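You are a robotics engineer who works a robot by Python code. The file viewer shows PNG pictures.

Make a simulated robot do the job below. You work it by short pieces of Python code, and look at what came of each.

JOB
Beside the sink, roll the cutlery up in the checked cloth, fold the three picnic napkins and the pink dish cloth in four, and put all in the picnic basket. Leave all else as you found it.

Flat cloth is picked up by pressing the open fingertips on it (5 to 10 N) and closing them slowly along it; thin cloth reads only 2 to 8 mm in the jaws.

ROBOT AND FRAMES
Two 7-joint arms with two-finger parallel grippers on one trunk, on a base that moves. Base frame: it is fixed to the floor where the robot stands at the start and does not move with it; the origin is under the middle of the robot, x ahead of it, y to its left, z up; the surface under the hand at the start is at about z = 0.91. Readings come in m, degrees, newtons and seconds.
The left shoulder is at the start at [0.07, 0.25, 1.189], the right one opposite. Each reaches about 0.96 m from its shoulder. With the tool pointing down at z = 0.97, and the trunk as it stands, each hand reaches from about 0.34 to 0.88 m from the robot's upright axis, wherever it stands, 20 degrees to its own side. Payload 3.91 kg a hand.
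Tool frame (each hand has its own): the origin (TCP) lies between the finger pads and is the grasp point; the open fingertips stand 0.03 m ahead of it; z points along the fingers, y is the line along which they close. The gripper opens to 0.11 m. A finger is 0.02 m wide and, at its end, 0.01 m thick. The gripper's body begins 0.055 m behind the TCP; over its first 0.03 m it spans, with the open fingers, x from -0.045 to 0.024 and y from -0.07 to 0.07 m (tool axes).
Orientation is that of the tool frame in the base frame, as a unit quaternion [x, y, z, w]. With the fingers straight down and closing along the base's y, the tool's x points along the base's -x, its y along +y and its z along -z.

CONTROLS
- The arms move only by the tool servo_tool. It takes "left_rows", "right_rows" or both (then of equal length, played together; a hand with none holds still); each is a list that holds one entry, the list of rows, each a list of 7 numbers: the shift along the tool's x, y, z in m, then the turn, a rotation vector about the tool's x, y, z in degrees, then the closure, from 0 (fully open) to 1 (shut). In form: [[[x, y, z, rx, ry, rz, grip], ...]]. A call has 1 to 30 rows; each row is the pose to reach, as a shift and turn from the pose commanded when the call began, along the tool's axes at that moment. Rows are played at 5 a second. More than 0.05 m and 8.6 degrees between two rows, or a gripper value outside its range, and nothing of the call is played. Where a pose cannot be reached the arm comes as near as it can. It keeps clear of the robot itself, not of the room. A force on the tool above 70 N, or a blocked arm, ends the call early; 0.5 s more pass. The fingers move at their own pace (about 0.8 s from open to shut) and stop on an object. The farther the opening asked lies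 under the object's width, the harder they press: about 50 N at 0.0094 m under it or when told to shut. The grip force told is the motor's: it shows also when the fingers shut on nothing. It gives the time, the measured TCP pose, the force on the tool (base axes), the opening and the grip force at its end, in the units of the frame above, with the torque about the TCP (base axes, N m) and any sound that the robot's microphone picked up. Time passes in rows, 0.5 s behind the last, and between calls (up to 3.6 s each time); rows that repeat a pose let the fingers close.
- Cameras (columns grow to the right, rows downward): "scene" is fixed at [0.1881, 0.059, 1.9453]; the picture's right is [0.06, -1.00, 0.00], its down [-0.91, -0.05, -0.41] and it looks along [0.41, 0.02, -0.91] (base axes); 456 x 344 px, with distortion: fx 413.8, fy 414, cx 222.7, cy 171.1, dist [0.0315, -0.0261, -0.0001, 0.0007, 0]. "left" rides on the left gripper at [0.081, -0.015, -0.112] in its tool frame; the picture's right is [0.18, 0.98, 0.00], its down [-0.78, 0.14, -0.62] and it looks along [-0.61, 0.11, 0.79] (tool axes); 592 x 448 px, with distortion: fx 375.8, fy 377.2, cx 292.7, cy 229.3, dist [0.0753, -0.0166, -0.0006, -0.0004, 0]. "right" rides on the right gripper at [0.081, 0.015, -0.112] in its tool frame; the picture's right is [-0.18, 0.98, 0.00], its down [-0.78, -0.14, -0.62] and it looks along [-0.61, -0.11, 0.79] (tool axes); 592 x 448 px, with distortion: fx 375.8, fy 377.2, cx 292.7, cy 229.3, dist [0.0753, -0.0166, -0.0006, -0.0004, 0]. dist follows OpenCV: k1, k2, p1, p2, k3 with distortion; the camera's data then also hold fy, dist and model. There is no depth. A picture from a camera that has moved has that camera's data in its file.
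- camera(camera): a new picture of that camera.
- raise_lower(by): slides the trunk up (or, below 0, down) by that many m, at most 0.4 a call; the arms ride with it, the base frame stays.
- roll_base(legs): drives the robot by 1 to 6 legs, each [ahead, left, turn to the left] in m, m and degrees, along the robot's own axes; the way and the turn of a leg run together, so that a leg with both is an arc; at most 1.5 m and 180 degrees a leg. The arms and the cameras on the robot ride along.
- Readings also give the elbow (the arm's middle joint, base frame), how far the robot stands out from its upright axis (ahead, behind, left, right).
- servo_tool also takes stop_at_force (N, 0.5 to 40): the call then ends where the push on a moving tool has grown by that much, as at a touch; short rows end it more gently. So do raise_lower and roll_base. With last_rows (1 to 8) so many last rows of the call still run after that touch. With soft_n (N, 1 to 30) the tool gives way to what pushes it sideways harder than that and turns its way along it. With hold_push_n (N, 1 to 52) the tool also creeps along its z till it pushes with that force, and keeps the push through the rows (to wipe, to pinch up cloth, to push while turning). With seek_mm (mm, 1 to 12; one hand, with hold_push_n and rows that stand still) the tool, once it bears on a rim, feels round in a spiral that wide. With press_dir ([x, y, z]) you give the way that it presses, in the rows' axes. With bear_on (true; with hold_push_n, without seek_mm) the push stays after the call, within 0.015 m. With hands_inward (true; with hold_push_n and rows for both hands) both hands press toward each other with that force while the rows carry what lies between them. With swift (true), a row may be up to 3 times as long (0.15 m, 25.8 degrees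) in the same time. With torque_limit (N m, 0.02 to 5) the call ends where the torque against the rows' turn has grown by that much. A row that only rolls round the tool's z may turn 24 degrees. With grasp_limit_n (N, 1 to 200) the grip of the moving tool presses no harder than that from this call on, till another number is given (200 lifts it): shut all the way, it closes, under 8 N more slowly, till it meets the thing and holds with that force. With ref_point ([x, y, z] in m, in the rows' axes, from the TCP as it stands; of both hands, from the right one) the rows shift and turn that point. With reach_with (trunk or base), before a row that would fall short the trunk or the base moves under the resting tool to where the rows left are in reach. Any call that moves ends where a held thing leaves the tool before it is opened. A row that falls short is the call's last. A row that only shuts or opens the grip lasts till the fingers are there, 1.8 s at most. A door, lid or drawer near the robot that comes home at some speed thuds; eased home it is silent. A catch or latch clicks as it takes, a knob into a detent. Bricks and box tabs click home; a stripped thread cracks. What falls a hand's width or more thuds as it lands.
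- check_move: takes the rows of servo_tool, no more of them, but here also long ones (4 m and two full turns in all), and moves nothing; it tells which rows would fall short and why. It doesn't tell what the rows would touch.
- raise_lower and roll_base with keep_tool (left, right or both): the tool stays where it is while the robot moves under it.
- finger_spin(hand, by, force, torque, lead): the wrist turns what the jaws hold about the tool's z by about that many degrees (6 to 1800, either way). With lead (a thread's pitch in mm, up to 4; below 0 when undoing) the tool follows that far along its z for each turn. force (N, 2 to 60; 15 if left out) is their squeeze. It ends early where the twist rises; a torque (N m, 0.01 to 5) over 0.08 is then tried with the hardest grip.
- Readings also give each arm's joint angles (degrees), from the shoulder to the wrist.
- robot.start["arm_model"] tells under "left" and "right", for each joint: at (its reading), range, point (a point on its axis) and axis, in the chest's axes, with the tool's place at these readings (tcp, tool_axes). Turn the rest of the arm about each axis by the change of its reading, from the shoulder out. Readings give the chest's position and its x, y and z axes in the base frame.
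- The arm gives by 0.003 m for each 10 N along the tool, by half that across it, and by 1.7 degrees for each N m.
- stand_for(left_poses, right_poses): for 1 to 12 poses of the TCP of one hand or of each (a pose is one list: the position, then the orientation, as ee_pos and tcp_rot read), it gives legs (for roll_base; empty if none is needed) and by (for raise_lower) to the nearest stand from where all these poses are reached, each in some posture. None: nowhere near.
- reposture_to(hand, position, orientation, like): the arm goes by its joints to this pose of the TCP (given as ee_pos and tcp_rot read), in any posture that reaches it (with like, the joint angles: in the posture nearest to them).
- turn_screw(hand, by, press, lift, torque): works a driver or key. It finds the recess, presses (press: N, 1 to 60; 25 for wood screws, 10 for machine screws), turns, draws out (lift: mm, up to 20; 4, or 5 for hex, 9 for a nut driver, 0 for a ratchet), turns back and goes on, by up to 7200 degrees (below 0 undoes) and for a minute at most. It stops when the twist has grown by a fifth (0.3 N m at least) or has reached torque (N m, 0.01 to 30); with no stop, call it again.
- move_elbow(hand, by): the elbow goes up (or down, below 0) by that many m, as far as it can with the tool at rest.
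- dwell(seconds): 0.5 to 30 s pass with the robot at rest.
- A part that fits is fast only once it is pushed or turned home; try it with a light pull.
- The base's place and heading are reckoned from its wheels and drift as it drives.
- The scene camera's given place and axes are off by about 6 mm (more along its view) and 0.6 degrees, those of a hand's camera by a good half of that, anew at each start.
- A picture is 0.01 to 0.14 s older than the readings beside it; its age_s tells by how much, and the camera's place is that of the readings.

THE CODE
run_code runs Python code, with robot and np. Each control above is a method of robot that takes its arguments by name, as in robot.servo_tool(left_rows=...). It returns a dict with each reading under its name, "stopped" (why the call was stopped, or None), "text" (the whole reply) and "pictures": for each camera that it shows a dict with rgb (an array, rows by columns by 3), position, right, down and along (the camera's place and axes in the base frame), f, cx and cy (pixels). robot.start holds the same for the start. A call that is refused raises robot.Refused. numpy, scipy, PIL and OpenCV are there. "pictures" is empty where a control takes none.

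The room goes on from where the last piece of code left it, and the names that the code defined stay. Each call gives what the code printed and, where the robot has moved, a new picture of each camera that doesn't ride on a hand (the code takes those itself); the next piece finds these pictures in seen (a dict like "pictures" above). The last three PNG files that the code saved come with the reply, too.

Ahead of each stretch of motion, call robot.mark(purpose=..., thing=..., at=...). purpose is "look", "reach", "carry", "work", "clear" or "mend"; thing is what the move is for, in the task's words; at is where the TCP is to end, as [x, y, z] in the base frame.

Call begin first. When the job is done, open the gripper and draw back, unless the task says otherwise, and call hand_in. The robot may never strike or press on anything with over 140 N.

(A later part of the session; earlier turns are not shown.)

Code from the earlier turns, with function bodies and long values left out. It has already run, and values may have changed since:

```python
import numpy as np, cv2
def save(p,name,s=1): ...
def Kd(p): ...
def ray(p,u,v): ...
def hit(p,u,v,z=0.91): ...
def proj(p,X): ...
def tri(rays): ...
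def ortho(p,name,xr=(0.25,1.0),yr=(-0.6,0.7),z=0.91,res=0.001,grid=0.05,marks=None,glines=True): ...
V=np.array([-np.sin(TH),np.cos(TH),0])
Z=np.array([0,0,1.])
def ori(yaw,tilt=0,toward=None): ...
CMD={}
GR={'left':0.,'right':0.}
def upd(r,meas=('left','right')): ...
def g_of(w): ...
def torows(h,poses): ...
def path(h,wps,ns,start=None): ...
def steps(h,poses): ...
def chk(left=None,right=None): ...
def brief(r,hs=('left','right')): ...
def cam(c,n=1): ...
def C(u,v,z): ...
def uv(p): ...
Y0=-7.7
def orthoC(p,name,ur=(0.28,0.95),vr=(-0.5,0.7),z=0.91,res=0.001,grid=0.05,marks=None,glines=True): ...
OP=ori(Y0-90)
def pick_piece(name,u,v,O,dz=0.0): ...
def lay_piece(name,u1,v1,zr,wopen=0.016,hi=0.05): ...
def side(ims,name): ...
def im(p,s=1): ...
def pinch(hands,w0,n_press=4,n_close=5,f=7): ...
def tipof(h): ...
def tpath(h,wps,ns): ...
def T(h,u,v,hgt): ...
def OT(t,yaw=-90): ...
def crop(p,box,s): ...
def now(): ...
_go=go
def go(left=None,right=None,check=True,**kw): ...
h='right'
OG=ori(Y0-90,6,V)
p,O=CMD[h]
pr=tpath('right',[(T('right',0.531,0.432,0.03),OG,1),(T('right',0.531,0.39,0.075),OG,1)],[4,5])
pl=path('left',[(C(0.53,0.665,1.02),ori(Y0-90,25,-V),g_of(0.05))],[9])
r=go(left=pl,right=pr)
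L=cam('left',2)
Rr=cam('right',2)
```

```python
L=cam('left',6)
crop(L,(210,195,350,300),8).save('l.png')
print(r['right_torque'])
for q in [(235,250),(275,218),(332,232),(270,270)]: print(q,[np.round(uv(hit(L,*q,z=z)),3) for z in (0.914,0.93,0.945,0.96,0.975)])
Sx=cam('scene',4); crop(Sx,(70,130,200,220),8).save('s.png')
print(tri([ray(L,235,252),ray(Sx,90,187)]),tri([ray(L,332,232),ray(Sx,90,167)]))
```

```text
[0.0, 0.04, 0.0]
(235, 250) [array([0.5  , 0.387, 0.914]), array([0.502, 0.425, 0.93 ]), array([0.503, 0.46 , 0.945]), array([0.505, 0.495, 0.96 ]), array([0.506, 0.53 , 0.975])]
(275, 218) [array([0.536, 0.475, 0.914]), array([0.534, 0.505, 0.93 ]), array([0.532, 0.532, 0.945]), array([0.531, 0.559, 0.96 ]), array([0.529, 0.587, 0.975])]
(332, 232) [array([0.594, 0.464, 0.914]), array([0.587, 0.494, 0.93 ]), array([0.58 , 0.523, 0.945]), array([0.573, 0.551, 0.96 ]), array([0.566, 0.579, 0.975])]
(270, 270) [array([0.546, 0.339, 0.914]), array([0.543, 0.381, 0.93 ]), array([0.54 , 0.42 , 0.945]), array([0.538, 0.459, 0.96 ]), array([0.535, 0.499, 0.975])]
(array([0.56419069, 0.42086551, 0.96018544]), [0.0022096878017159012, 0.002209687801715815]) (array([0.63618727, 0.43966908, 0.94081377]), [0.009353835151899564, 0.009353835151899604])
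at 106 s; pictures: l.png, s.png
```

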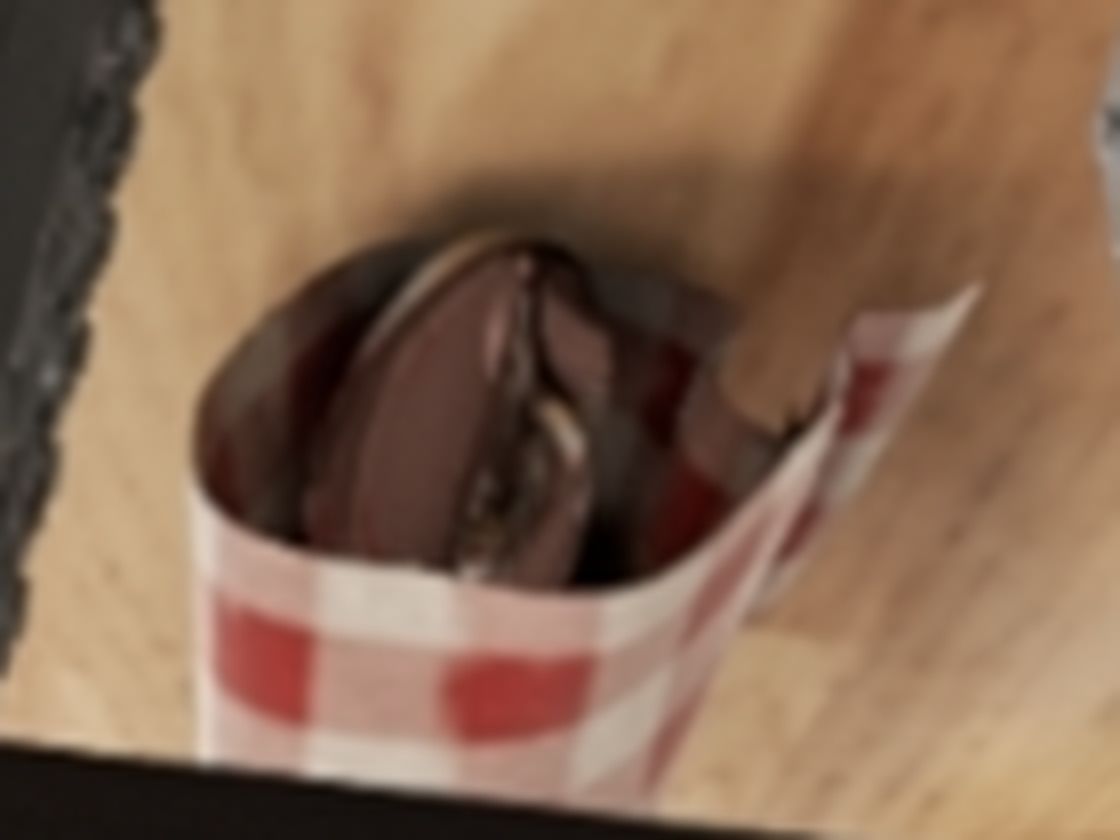

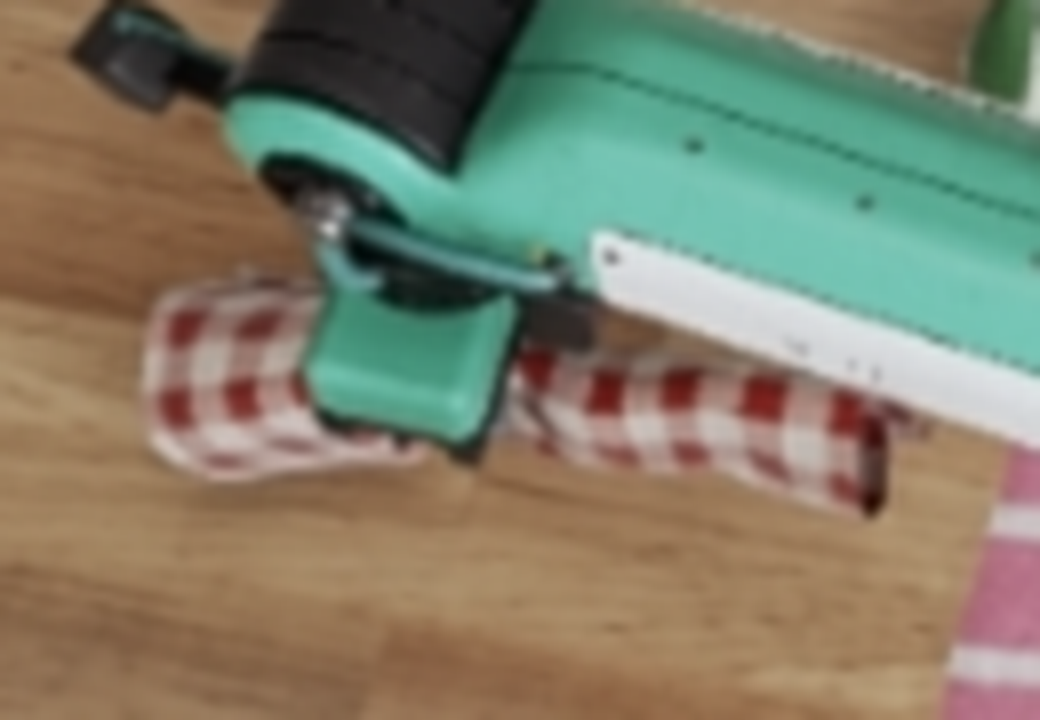

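```python
OG2=ori(Y0-90,8,V)
pr=tpath('right',[(T('right',0.531,0.41,0.055),OG,1),(T('right',0.543,0.43,0.032),OG,1),(T('right',0.565,0.443,0.015),OG2,1),(T('right',0.58,0.446,0.008),OG2,1)],[3,3,3,2])
pl=path('left',[(C(0.575,0.70,1.02),ori(Y0-90,33,-V),g_of(0.05))],[11])
robot.mark(purpose='mend',thing='cutlery roll',at=list(pr[-1][0]))
r=go(left=pl,right=pr)
print(r['right_torque'])
L=cam('left',4); Rr=cam('right',2)
side([im(L),im(Rr)],'lr.png')
crop(L,(190,150,400,310),5).save('l.png')
orthoC(cam('scene',2),'o.png',ur=(0.45,0.7),vr=(0.25,0.68),z=0.93,res=0.0005)
now()
```

```text
t 108.4 stopped None {}
  left [0.6623 0.6165 1.0173] F [0.2, 0.1, 0.1] w 0.0508 gf 0.0 q [98.0, 73.3, -102.2, 73.0, 126.2, -87.4, -92.5]
  right [0.6313 0.3602 0.9547] F [-1.1, -0.4, 15.0] w 0.01 gf 21.6 q [84.8, -23.0, -89.5, 46.5, -92.1, 80.9, -20.7]
  extra {"left joints allow a turn about the tool's z of": [80.0, -270.0], "right joints allow a turn about the tool's z of": [190.0, -150.0]}
[0.01, 0.34, 0.02]
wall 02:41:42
at 110 s; pictures: scene, lr.png, l.png, o.png
```

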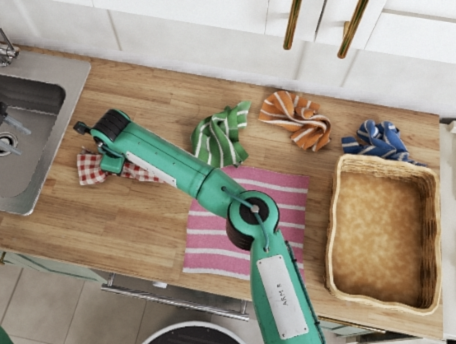

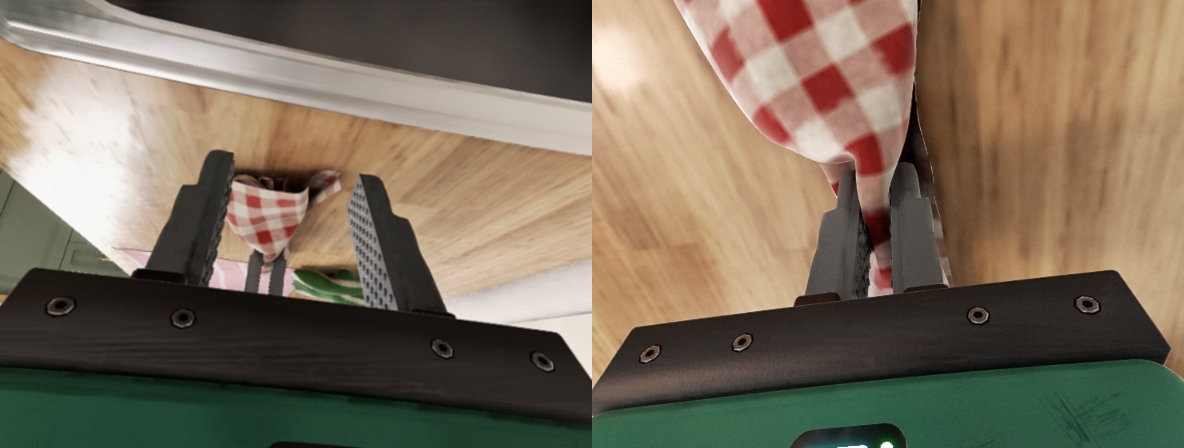

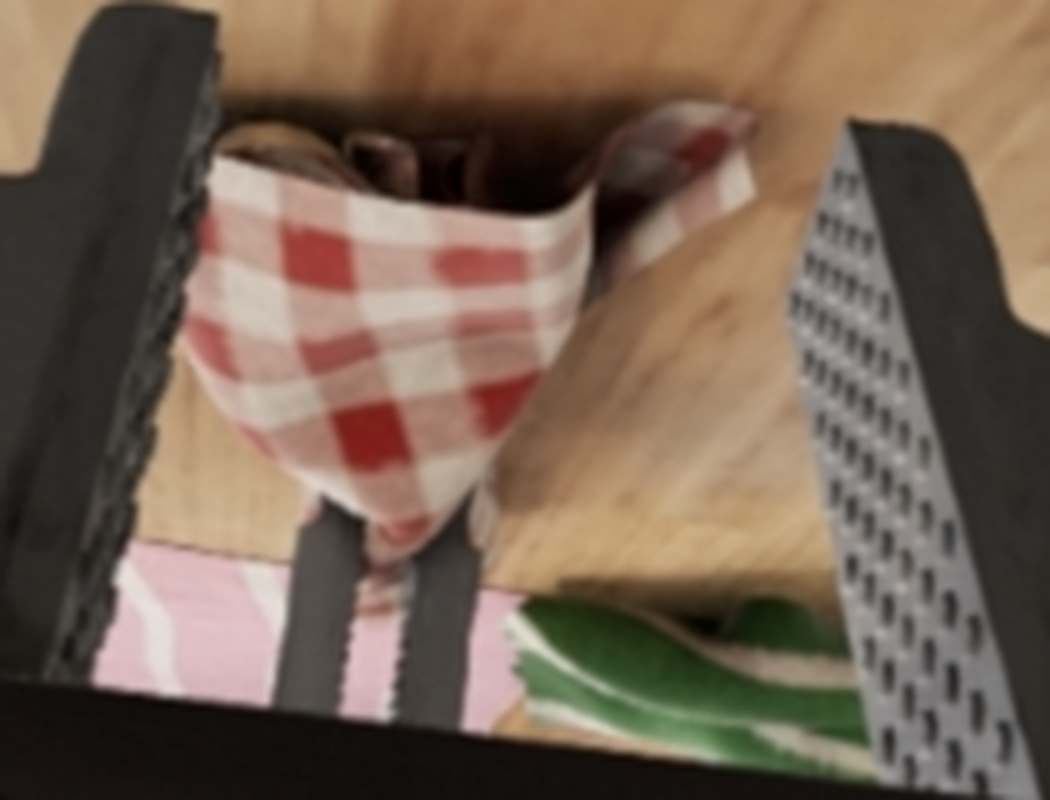

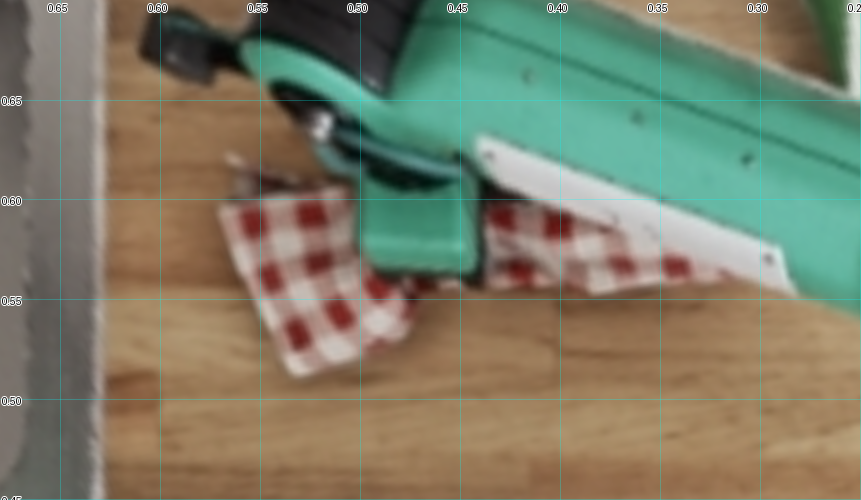

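```python
h='right'; t0=uv(tipof(h))
pr=tpath(h,[(C(t0[0],t0[1],t0[2]+0.005),OG2,g_of(0.03)),(C(t0[0]-0.003,t0[1],t0[2]+0.04),OG2,g_of(0.05)),(C(0.56,0.44,1.04),ori(Y0-90,12,V),g_of(0.10))],[2,2,4])
robot.mark(purpose='mend',thing='cutlery roll',at=list(pr[-1][0]))
r=go(right=pr)
L=cam('left',4); Rr=cam('right',2)
side([im(L),im(Rr)],'lr.png')
crop(L,(190,150,400,310),5).save('l.png')
orthoC(Rr,'o.png',ur=(0.45,0.7),vr=(0.25,0.62),z=0.92,res=0.0004,grid=0.02)
now()
```

```text
t 112.6 stopped None {}
  right [0.6131 0.3546 1.0619] F [0.2, 0.0, -0.4] w 0.1 gf 0.0 q [92.9, -17.9, -83.2, 57.6, -88.5, 84.6, -14.4]
  extra {"right joints allow a turn about the tool's z of": [190.0, -150.0]}
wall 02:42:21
at 113 s; pictures: scene, lr.png, l.png, o.png
```

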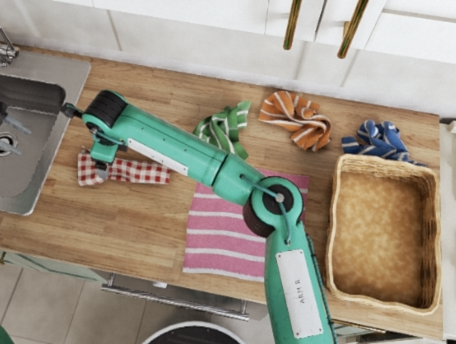

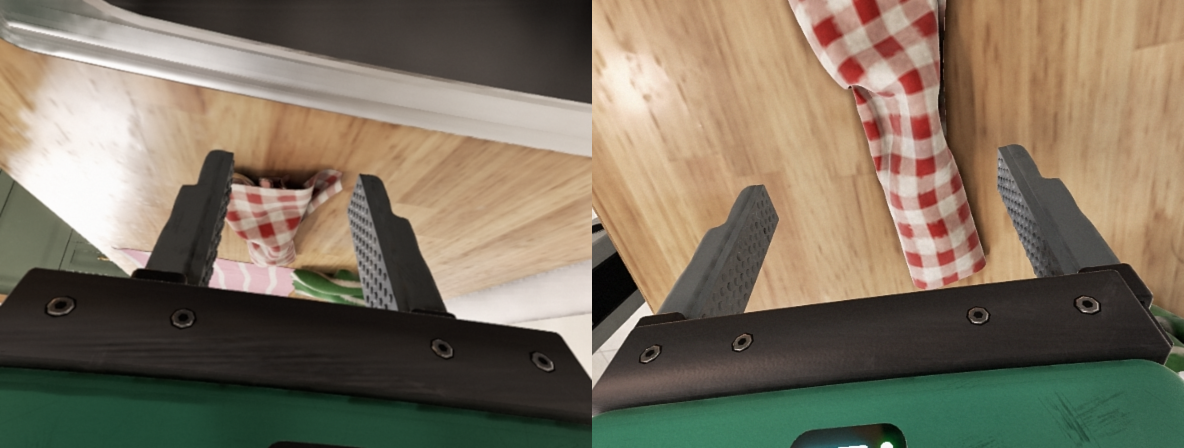

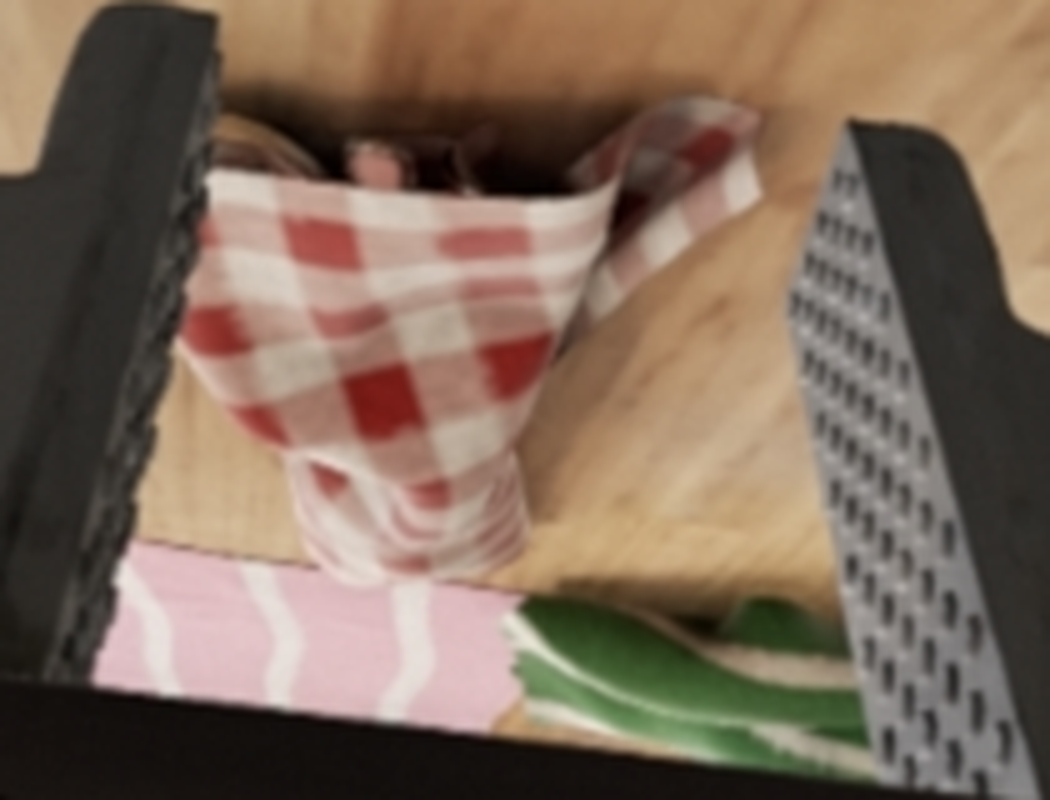

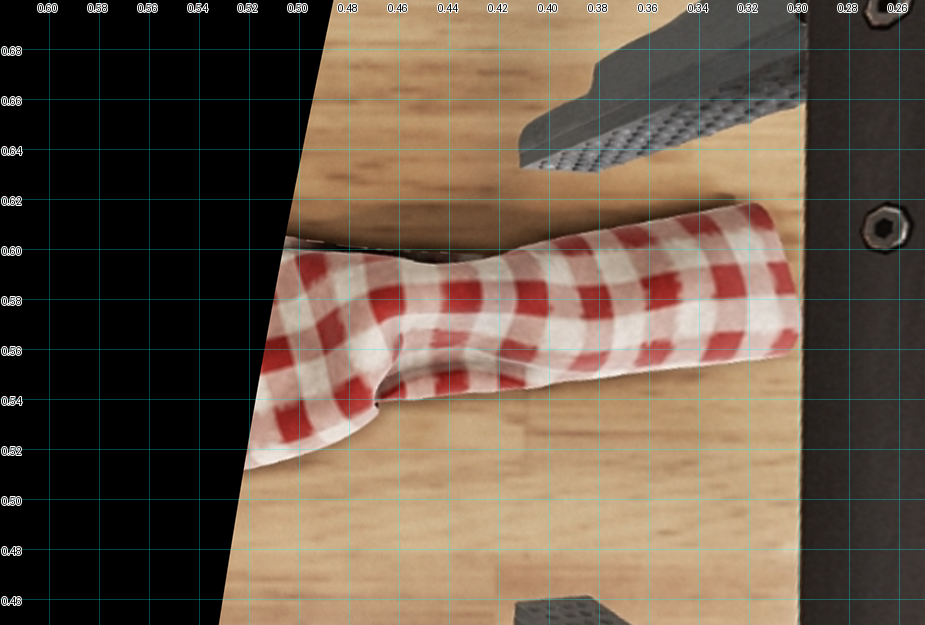

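```python
Sx=cam('scene',4)
for q in [(328,169),(341,173),(342,188),(312,189),(310,212),(262,178),(284,178),(236,174)]: print(q,[np.round(uv(hit(L,*q,z=z)),3) for z in (0.914,0.925,0.94)])
side([orthoC(L,None,ur=(0.47,0.68),vr=(0.40,0.62),z=0.916,res=0.0004,grid=0.02),orthoC(Sx,None,ur=(0.47,0.68),vr=(0.28,0.62),z=0.92,res=0.0004,grid=0.02)],'o.png')
```

```text
(328, 169) [array([0.616, 0.557, 0.914]), array([0.612, 0.577, 0.925]), array([0.607, 0.603, 0.94 ])]
(341, 173) [array([0.628, 0.554, 0.914]), array([0.623, 0.574, 0.925]), array([0.616, 0.6  , 0.94 ])]
(342, 188) [array([0.636, 0.527, 0.914]), array([0.631, 0.549, 0.925]), array([0.623, 0.578, 0.94 ])]
(312, 189) [array([0.61 , 0.516, 0.914]), array([0.607, 0.538, 0.925]), array([0.602, 0.569, 0.94 ])]
(310, 212) [array([0.619, 0.461, 0.914]), array([0.615, 0.487, 0.925]), array([0.609, 0.523, 0.94 ])]
(262, 178) [array([0.563, 0.522, 0.914]), array([0.563, 0.544, 0.925]), array([0.563, 0.574, 0.94 ])]
(284, 178) [array([0.582, 0.529, 0.914]), array([0.581, 0.55 , 0.925]), array([0.579, 0.579, 0.94 ])]
(236, 174) [array([0.54 , 0.522, 0.914]), array([0.541, 0.543, 0.925]), array([0.543, 0.573, 0.94 ])]
at 113 s; pictures: o.png
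```

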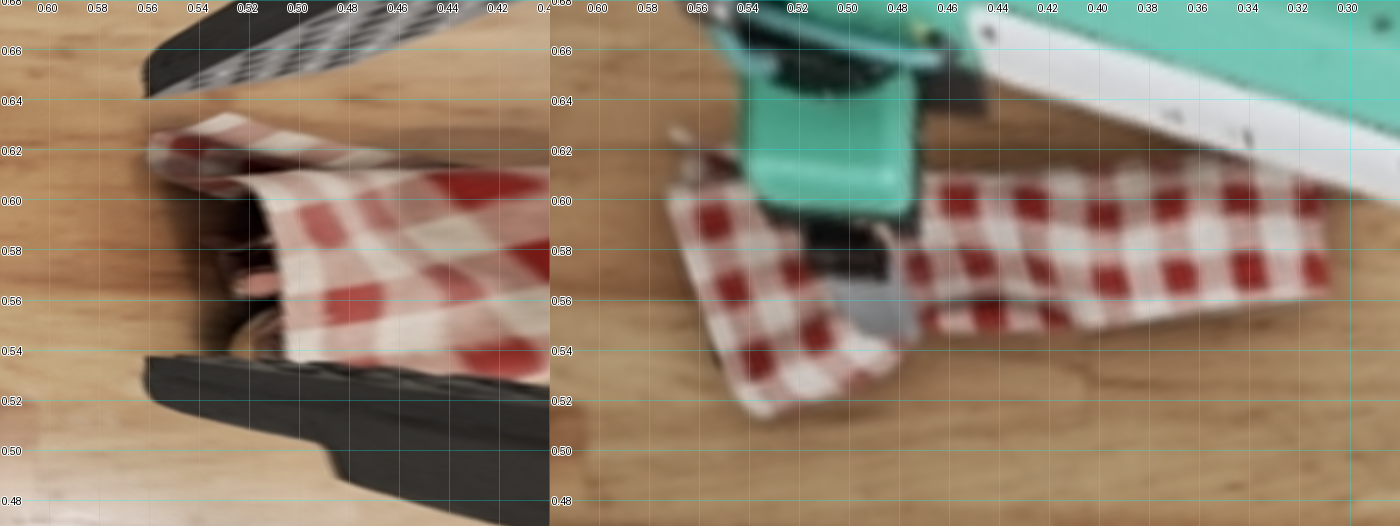

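```python
pr=tpath('right',[(T('right',0.60,0.38,0.11),ori(Y0-90,8,V),g_of(0.05)),(T('right',0.622,0.34,0.07),ori(Y0-90,0,V),g_of(0.03))],[4,5])
pl=tpath('left',[(T('left',0.61,0.62,0.075),ori(Y0-90,16,-V),g_of(0.035)),(T('left',0.622,0.548,0.05),OP,g_of(0.026))],[4,5])
robot.mark(purpose='mend',thing='checked cloth',at=list(pl[-1][0]))
r=go(left=pl,right=pr)
L=cam('left',3); Rr=cam('right',3)
side([im(L),im(Rr)],'lr.png')
side([orthoC(L,None,ur=(0.48,0.68),vr=(0.42,0.62),z=0.918,res=0.00035,grid=0.02),orthoC(Rr,None,ur=(0.48,0.68),vr=(0.24,0.44),z=0.914,res=0.00035,grid=0.02)],'olr.png')
now()
```

```text
t 115.2 stopped None {}
  left [0.689  0.4598 0.9897] F [0.3, -0.3, -0.3] w 0.0274 gf 0.2 q [104.1, 57.3, -110.8, 91.5, 97.2, -80.8, -57.5]
  right [0.6625 0.2538 1.0071] F [0.4, 0.0, -0.3] w 0.052 gf 0.0 q [90.9, -12.7, -89.4, 54.4, -89.7, 90.6, -23.4]
  extra {"left joints allow a turn about the tool's z of": [110.0, -230.0], "right joints allow a turn about the tool's z of": [190.0, -140.0]}
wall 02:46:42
at 116 s; pictures: scene, lr.png, olr.png
```

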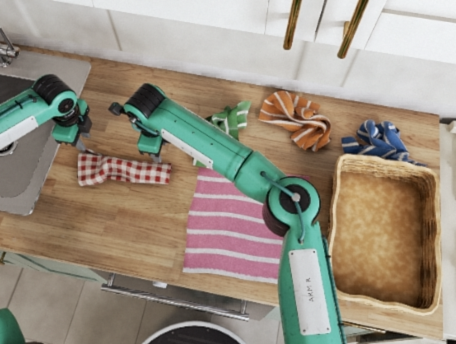

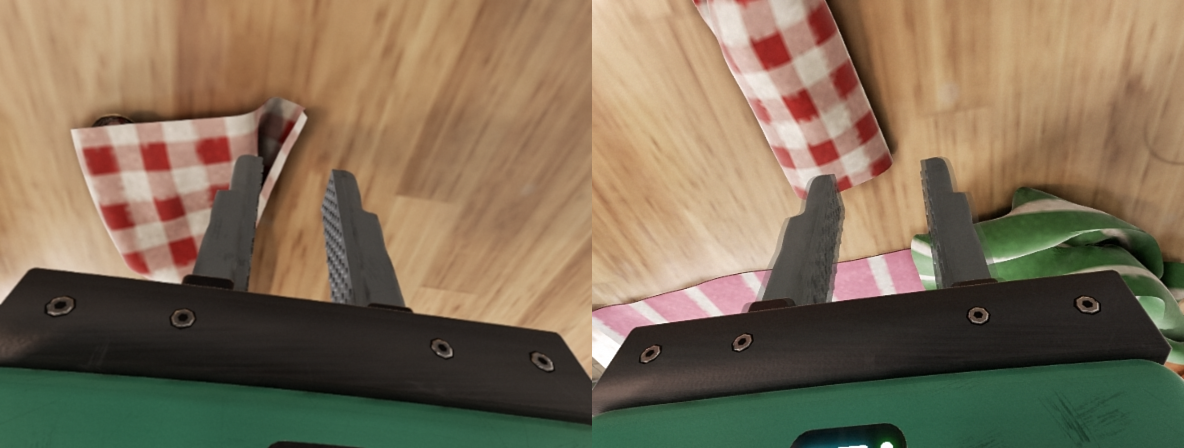

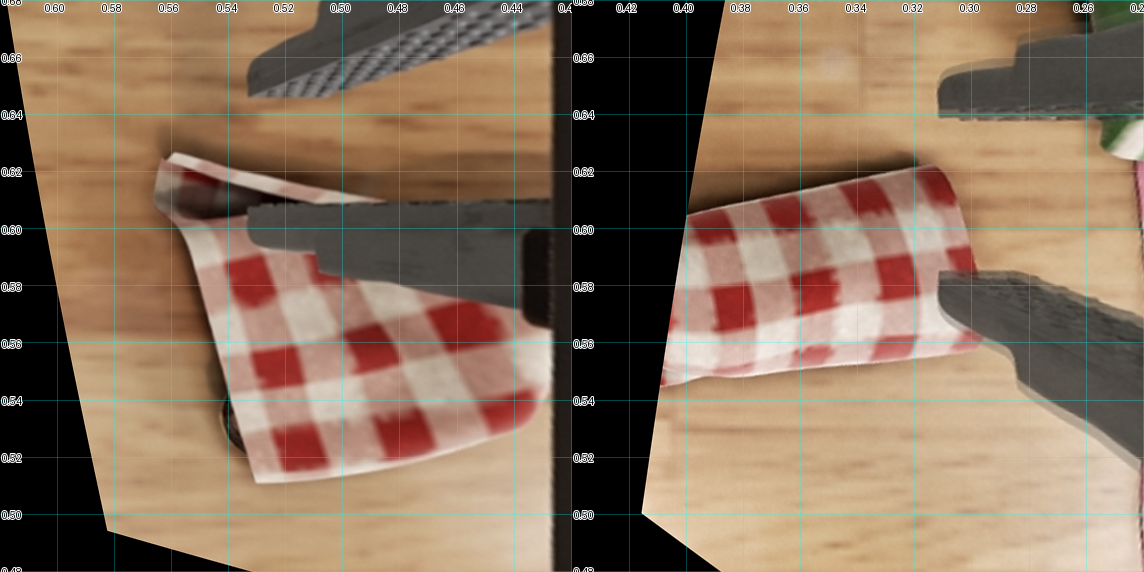

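```python
pl=tpath('left',[(T('left',0.622,0.553,0.025),OP,g_of(0.026)),(T('left',0.621,0.553,0.003),OP,g_of(0.026)),(T('left',0.621,0.553,0.003),OP,1)],[2,3,2])
robot.mark(purpose='mend',thing='checked cloth',at=list(pl[-1][0]))
r=go(left=pl)
if r['left_grip_width']>0.0005:
    pl=tpath('left',[(T('left',0.612,0.55,0.04),OP,1),(T('left',0.56,0.545,0.10),OP,1),(T('left',0.49,0.545,0.105),OP,1),(T('left',0.44,0.548,0.06),OP,1)],[3,4,4,4])
    robot.mark(purpose='mend',thing='checked cloth',at=list(pl[-1][0]))
    r=go(left=pl)
L=cam('left',2); Rr=cam('right',2)
side([im(L),im(Rr)],'lr.png')
orthoC(cam('scene',2),'o.png',ur=(0.35,0.7),vr=(0.22,0.66),z=0.925,res=0.0005)
now()
```

```text
t 118.1 stopped None {}
  left [0.6894 0.4646 0.9437] F [-0.3, -0.7, 3.5] w 0.0016 gf 50.0 q [100.9, 57.0, -113.2, 90.5, 96.0, -75.9, -58.2]
  extra {'left_mean force': [-0.4, -0.37, 3.42], 'right_mean force': [0.33, 0.22, -0.15], "left joints allow a turn about the tool's z of": [110.0, -230.0]}
t 121.7 stopped None {}
  left [0.509  0.4838 0.9996] F [0.1, -0.3, -0.2] w 0.0016 gf 50.1 q [109.9, 79.6, -111.5, 124.5, 91.8, -86.5, -45.7]
  extra {"left joints allow a turn about the tool's z of": [120.0, -210.0]}
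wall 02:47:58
at 122 s; pictures: scene, lr.png, o.png
```

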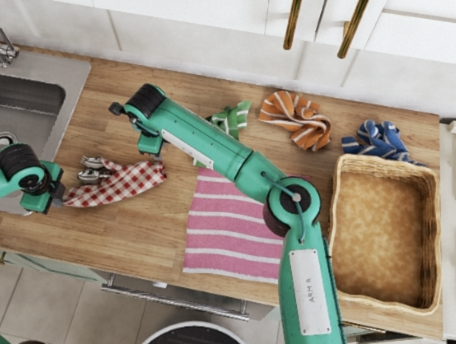

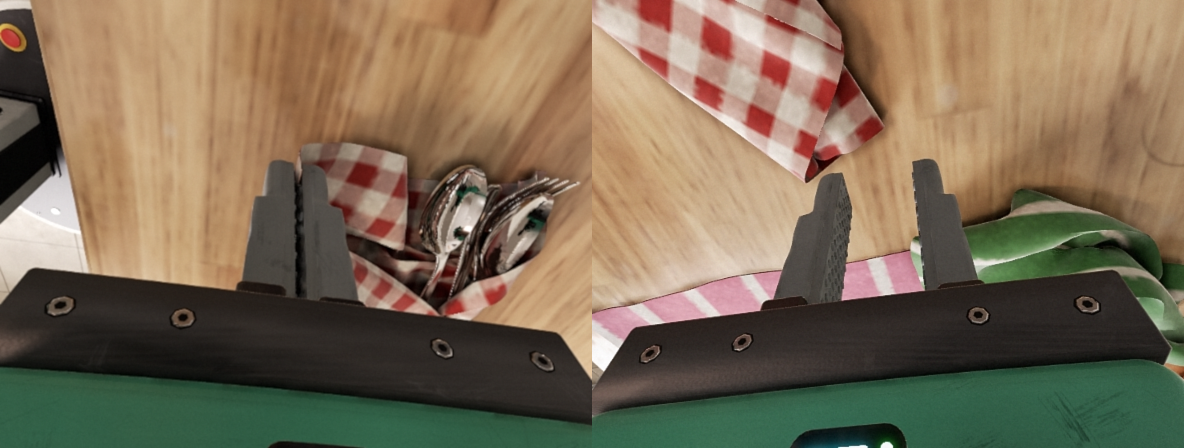

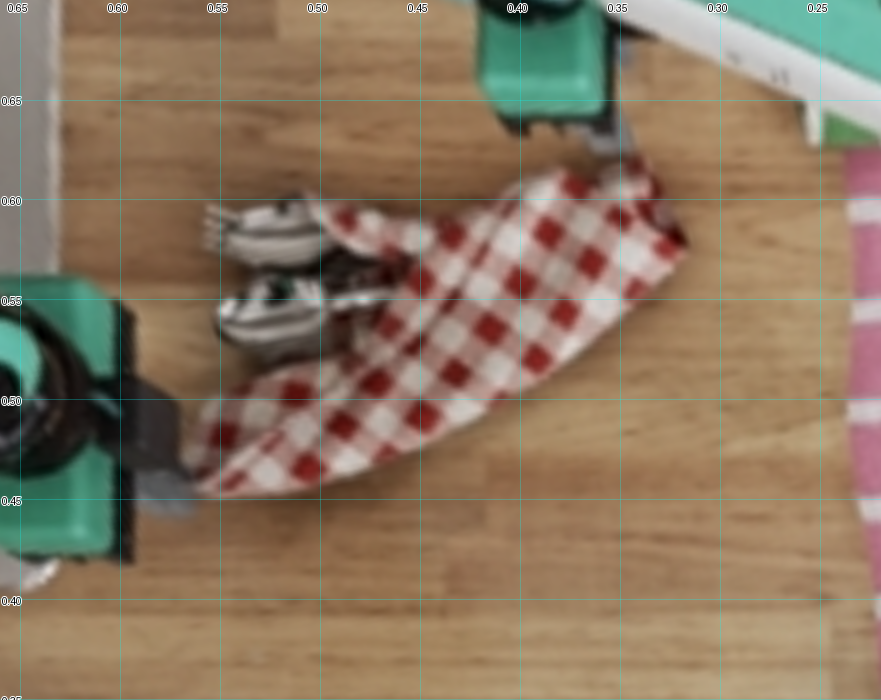

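```python
Sx=cam('scene',5); Rr=cam('right',4)
crop(Sx,(55,140,180,220),9).save('s.png')
crop(Rr,(60,0,340,210),4).save('r.png')
def inv_ortho(p,u,v,z): return proj(p,C(u,v,z))[0]
X,e=tri([ray(Rr,251,45),ray(Sx,*inv_ortho(Sx,0.616,0.372,0.925))]); print(uv(X),e)
X,e=tri([ray(Rr,215,182),ray(Sx,*inv_ortho(Sx,0.578,0.316,0.925))]); print(uv(X),e)
X,e=tri([ray(Rr,292,127),ray(Sx,*inv_ortho(Sx,0.622,0.34,0.925))]); print(uv(X),e)
```

```text
[0.61373887 0.37799103 0.92054826] [0.006281243495356367, 0.006281243495356208]
[0.5744602  0.31656799 0.92946241] [0.0023623203572094675, 0.002362320357209564]
[0.62251122 0.34061699 0.92332587] [0.00028337245408010554, 0.00028337245407991066]
at 122 s; pictures: s.png, r.png
```

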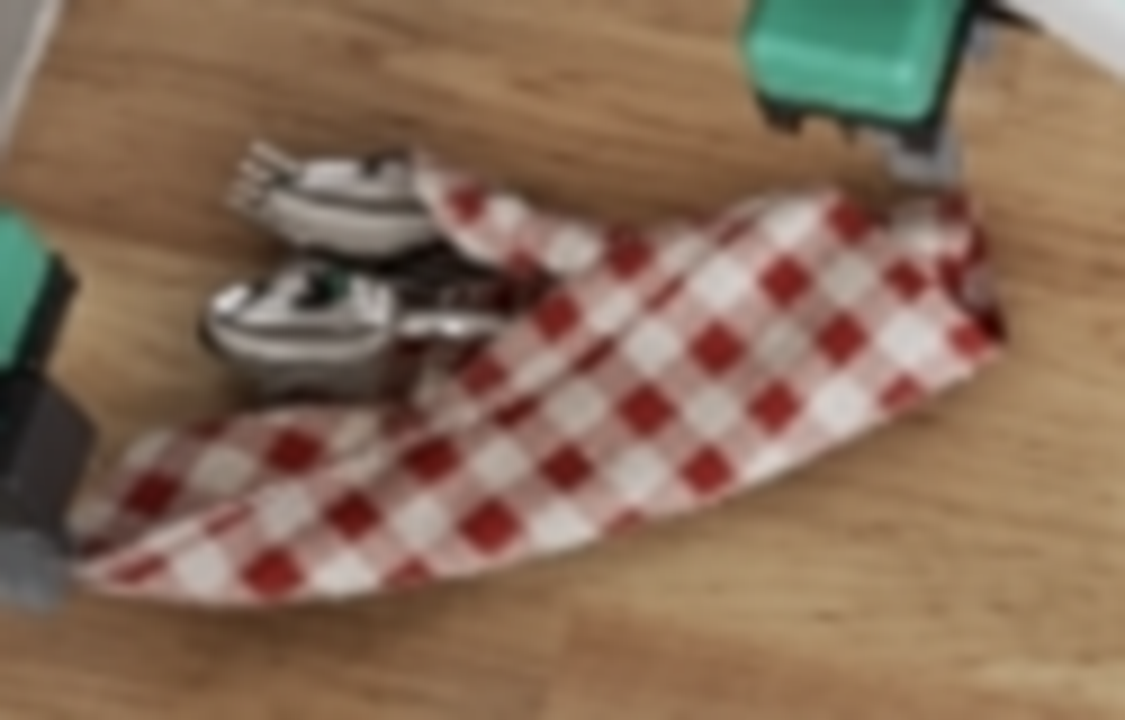

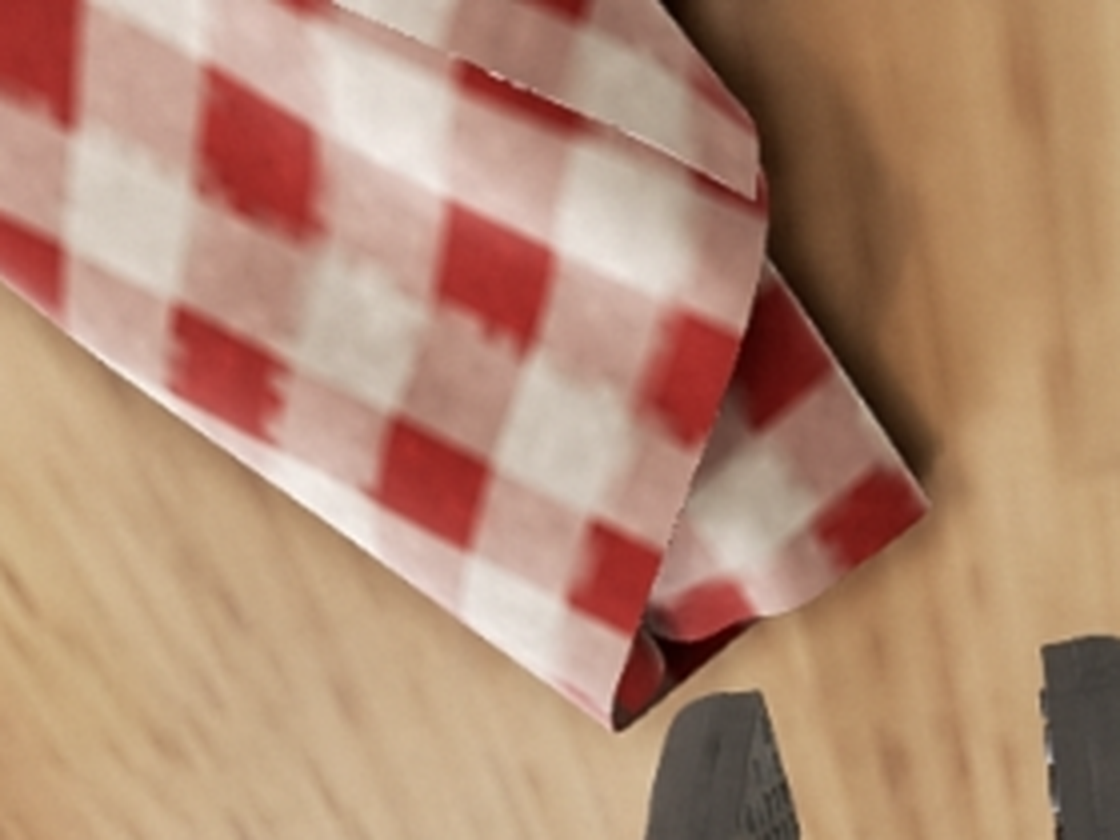

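```python
def c2p(x,y,box,s): return (box[0]+x/s-0.5+0.5/s, box[1]+y/s-0.5+0.5/s)
bs=(55,140); br=(60,0)
for a,b in [((757,135),(838,190)),((700,370),(852,218)),((620,570),(965,340)),((612,728),(1003,345)),((930,508),(968,198)),((500,262),(785,282))]:
    X,e=tri([ray(Rr,*c2p(*a,br,4)),ray(Sx,*c2p(*b,bs,9))]); print(a,b,np.round(uv(X),3),np.round(e,4))
for q in [(757,135),(755,198),(665,0),(335,0),(768,260)]:
    print(q,[np.round(uv(hit(Rr,*c2p(*q,br,4),z=z)),3) for z in (0.915,0.93,0.945)])
```

```text
(757, 135) (838, 190) [0.614 0.384 0.922] [0.0057 0.0057]
(700, 370) (852, 218) [0.601 0.368 0.94 ] [0.0009 0.0009]
(620, 570) (965, 340) [0.578 0.333 0.914] [0.0032 0.0032]
(612, 728) (1003, 345) [0.573 0.317 0.929] [0.0021 0.0021]
(930, 508) (968, 198) [0.622 0.34  0.921] [0.0002 0.0002]
(500, 262) (785, 282) [0.58  0.383 0.935] [0.0002 0.0002]
(757, 135) [array([0.609, 0.387, 0.915]), array([0.611, 0.389, 0.93 ]), array([0.613, 0.392, 0.945])]
(755, 198) [array([0.607, 0.38 , 0.915]), array([0.609, 0.383, 0.93 ]), array([0.612, 0.386, 0.945])]
(665, 0) [array([0.602, 0.402, 0.915]), array([0.605, 0.403, 0.93 ]), array([0.607, 0.405, 0.945])]
(335, 0) [array([0.565, 0.408, 0.915]), array([0.57 , 0.409, 0.93 ]), array([0.576, 0.41 , 0.945])]
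(768, 260) [array([0.607, 0.373, 0.915]), array([0.609, 0.377, 0.93 ]), array([0.611, 0.38 , 0.945])]
at 122 s; pictures: none, as the robot has not moved
```

```python
h='right'; OG=ori(Y0-90,6,V)
pr=tpath(h,[(T(h,0.61,0.385,0.05),OG,g_of(0.036)),(T(h,0.608,0.394,0.018),OG,g_of(0.036))],[3,3])
robot.mark(purpose='mend',thing='checked cloth',at=list(pr[-1][0]))
r=go(right=pr,grasp_limit_n=200)
Ra=cam('right',1)
p,O=CMD[h]
r=go(right=[(p,O,1.0)]*2)
Rr=cam('right',2)
side([im(Ra),im(Rr)],'lr.png')
now()
```

```text
t 123.1 stopped None {}
  right [0.6555 0.3061 0.9558] F [0.8, 0.1, 1.3] w 0.0368 gf 0.0 q [85.6, -17.1, -90.3, 50.3, -91.7, 82.3, -23.0]
  extra {"right joints allow a turn about the tool's z of": [190.0, -140.0]}
t 124.1 stopped None {}
  right [0.6552 0.3061 0.9553] F [0.0, 0.4, -0.1] w 0.0 gf 38.5 q [85.5, -17.1, -90.3, 50.2, -91.7, 82.4, -23.0]
  extra {'left_mean force': [0.22, -0.11, -0.28], 'right_mean force': [0.37, 0.2, 0.31], "right joints allow a turn about the tool's z of": [190.0, -140.0]}
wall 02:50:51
at 124 s; pictures: scene, lr.png
```

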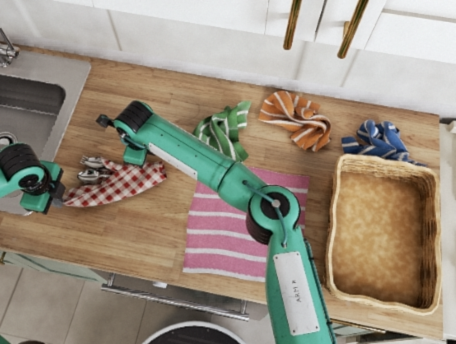

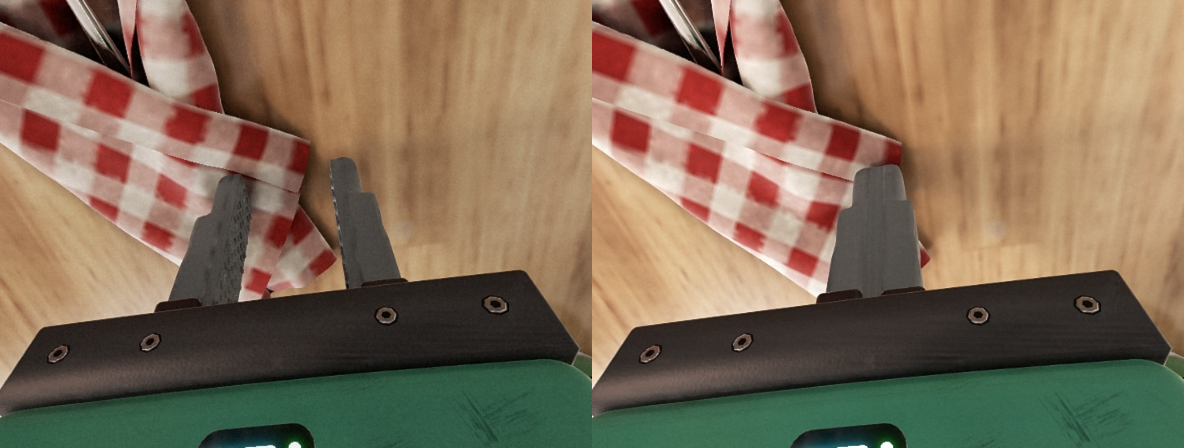

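```python
pr=tpath(h,[(T(h,0.609,0.397,0.026),OG,g_of(0.012)),(T(h,0.611,0.41,0.026),OG,g_of(0.03)),(T(h,0.611,0.411,0.014),OG,g_of(0.03))],[1,2,2])
robot.mark(purpose='mend',thing='checked cloth',at=list(pr[-1][0]))
r=go(right=pr)
Ra=cam('right',1)
r=pinch(['right'],0.03,n_press=2,n_close=2,f=5)
print(uv(tipof('right')))
Rr=cam('right',2)
side([im(Ra),im(Rr)],'lr.png')
now()
```

```text
t 125.6 stopped None {}
  right [0.6604 0.3229 0.952 ] F [0.3, 0.0, 0.1] w 0.03 gf 0.1 q [85.1, -20.6, -90.2, 44.5, -91.4, 82.0, -25.3]
  extra {"right joints allow a turn about the tool's z of": [200.0, -140.0]}
t 127.3 stopped None {}
  right [0.6607 0.3233 0.9446] F [0.3, 0.4, -0.3] w 0.0 gf 38.2 q [84.6, -20.8, -90.7, 44.1, -91.7, 81.5, -25.4]
  extra {'left_mean force': [0.25, -0.12, -0.24], 'right_mean force': [0.28, 0.25, 0.12], "right joints allow a turn about the tool's z of": [200.0, -140.0]}
[0.61132844 0.41217268 0.91477815]
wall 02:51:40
at 127 s; pictures: scene, lr.png
```

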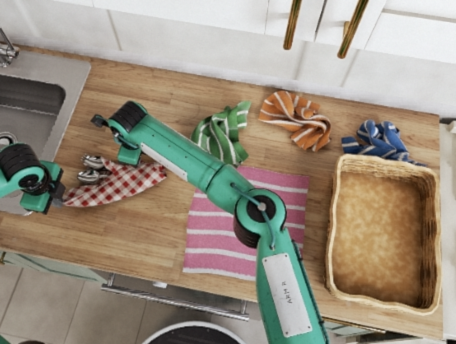

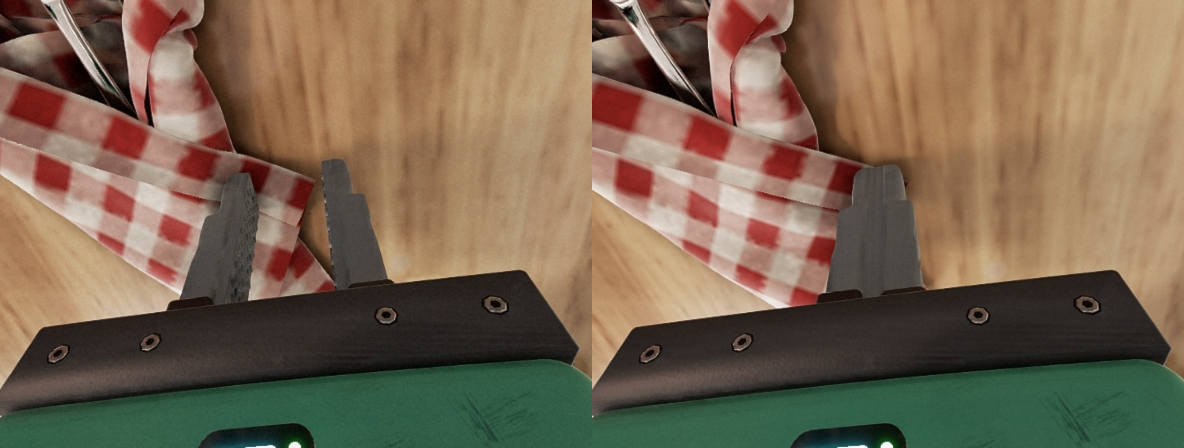

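```python
def touch(hands,depth=0.012,f=2.5,n=2):
    kw={h:path(h,[(CMD[h][0]-Z*depth,CMD[h][1],GR[h])],[n]) for h in hands}
    return go(stop_at_force=f,**kw)
robot.mark(purpose='mend',thing='checked cloth',at=list(T('right',0.648,0.387,0.03)))
r=touch(['right'],0.009,f=2)
t0=uv(tipof('right')); print(t0)
pr=tpath('right',[(C(0.648,0.387,t0[2]-0.0005),OG,1),(C(0.642,0.39,t0[2]+0.03),OG,g_of(0.026))],[6,3])
pl=tpath('left',[(T('left',0.485,0.512,0.05),OP,1)],[5])
r=go(left=pl,right=pr)
Rr=cam('right',2); L=cam('left',1)
side([im(L),im(Rr)],'lr.png')
orthoC(Rr,'or.png',ur=(0.54,0.72),vr=(0.30,0.48),z=0.911,res=0.0003,grid=0.02)
now()
```

```text
t 128.4 stopped stopped in row 2 (right hand): the force on the tool changed by as much as was asked; the commanded pose now lies on the row's line, as far along as the tool got {}
  right [0.6603 0.3232 0.9405] F [0.2, 0.0, 1.4] w 0.0 gf 38.3 q [84.2, -20.9, -90.9, 44.0, -91.9, 81.2, -25.5]
  extra {"right joints allow a turn about the tool's z of": [200.0, -140.0], 'stopped in row 2 (right hand)': "the force on the tool changed by as much as was asked; the commanded pose now lies on the row's line, as far along as the tool got"}
[0.61094545 0.41201999 0.91067815]
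t 131.3 stopped None {}
  left [0.5489 0.4421 0.9897] F [0.1, -0.3, 0.2] w 0.0016 gf 50.0 q [106.5, 70.0, -110.7, 118.9, 92.4, -82.9, -42.1]
  right [0.687  0.298  0.9703] F [0.6, 0.2, -0.4] w 0.0262 gf 0.0 q [86.9, -20.0, -89.5, 40.6, -90.3, 83.6, -29.9]
  extra {"left joints allow a turn about the tool's z of": [130.0, -210.0], "right joints allow a turn about the tool's z of": [200.0, -140.0]}
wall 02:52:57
at 131 s; pictures: scene, lr.png, or.png
```

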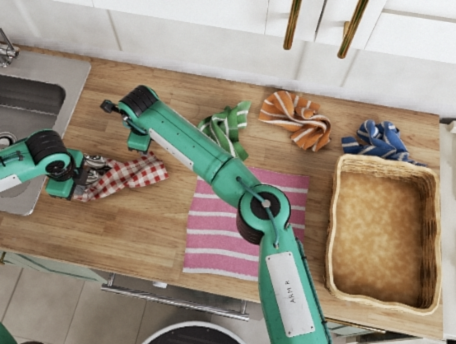

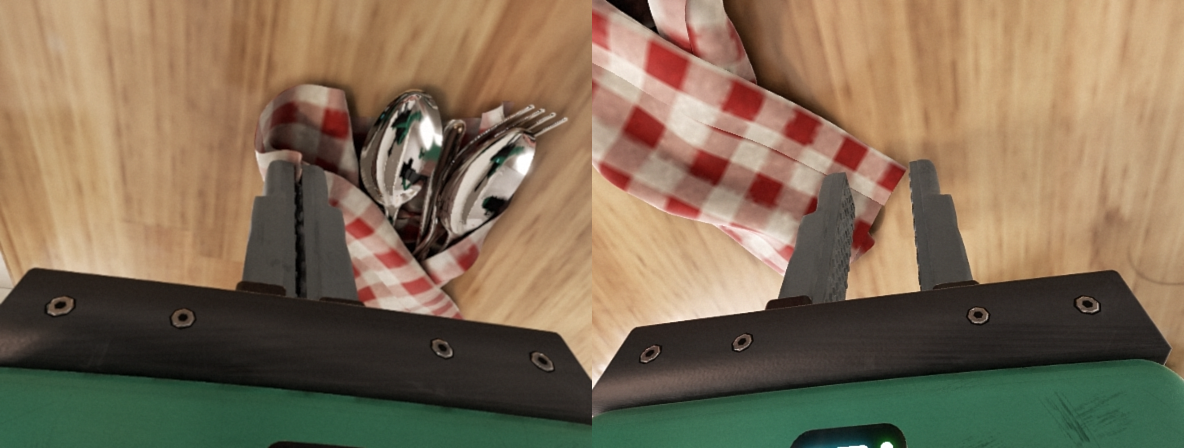

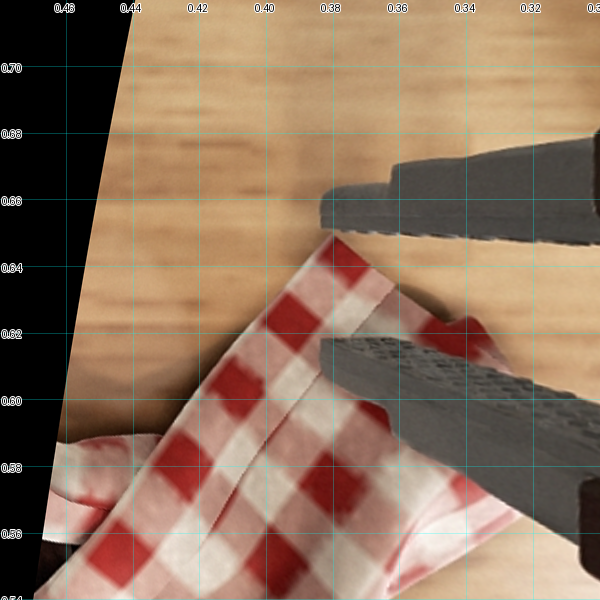

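```python
pr=tpath('right',[(C(0.631,0.381,0.92),OG,g_of(0.026)),(C(0.631,0.381,0.9098),OG,g_of(0.026))],[2,2])
robot.mark(purpose='mend',thing='checked cloth',at=list(pr[-1][0]))
r=go(right=pr)
r=pinch(['right'],0.026,n_press=2,n_close=2,f=7)
Rr=cam('right',2); save(Rr,'r.png',1.5)
now()
```

```text
t 132.6 stopped None {}
  right [0.6752 0.2908 0.9404] F [0.8, 0.4, 2.6] w 0.0262 gf 0.1 q [84.5, -17.3, -91.1, 46.0, -91.6, 81.5, -27.1]
  extra {"right joints allow a turn about the tool's z of": [200.0, -140.0]}
t 134.5 stopped None {}
  right [0.6743 0.2912 0.9404] F [-0.6, 0.4, 7.6] w 0.0014 gf 50.3 q [84.6, -17.4, -91.2, 46.0, -91.7, 81.4, -27.1]
  extra {'left_mean force': [0.17, -0.07, -0.23], 'right_mean force': [-0.25, 0.52, 6.7], "right joints allow a turn about the tool's z of": [200.0, -140.0]}
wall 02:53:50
at 135 s; pictures: scene, r.png
```

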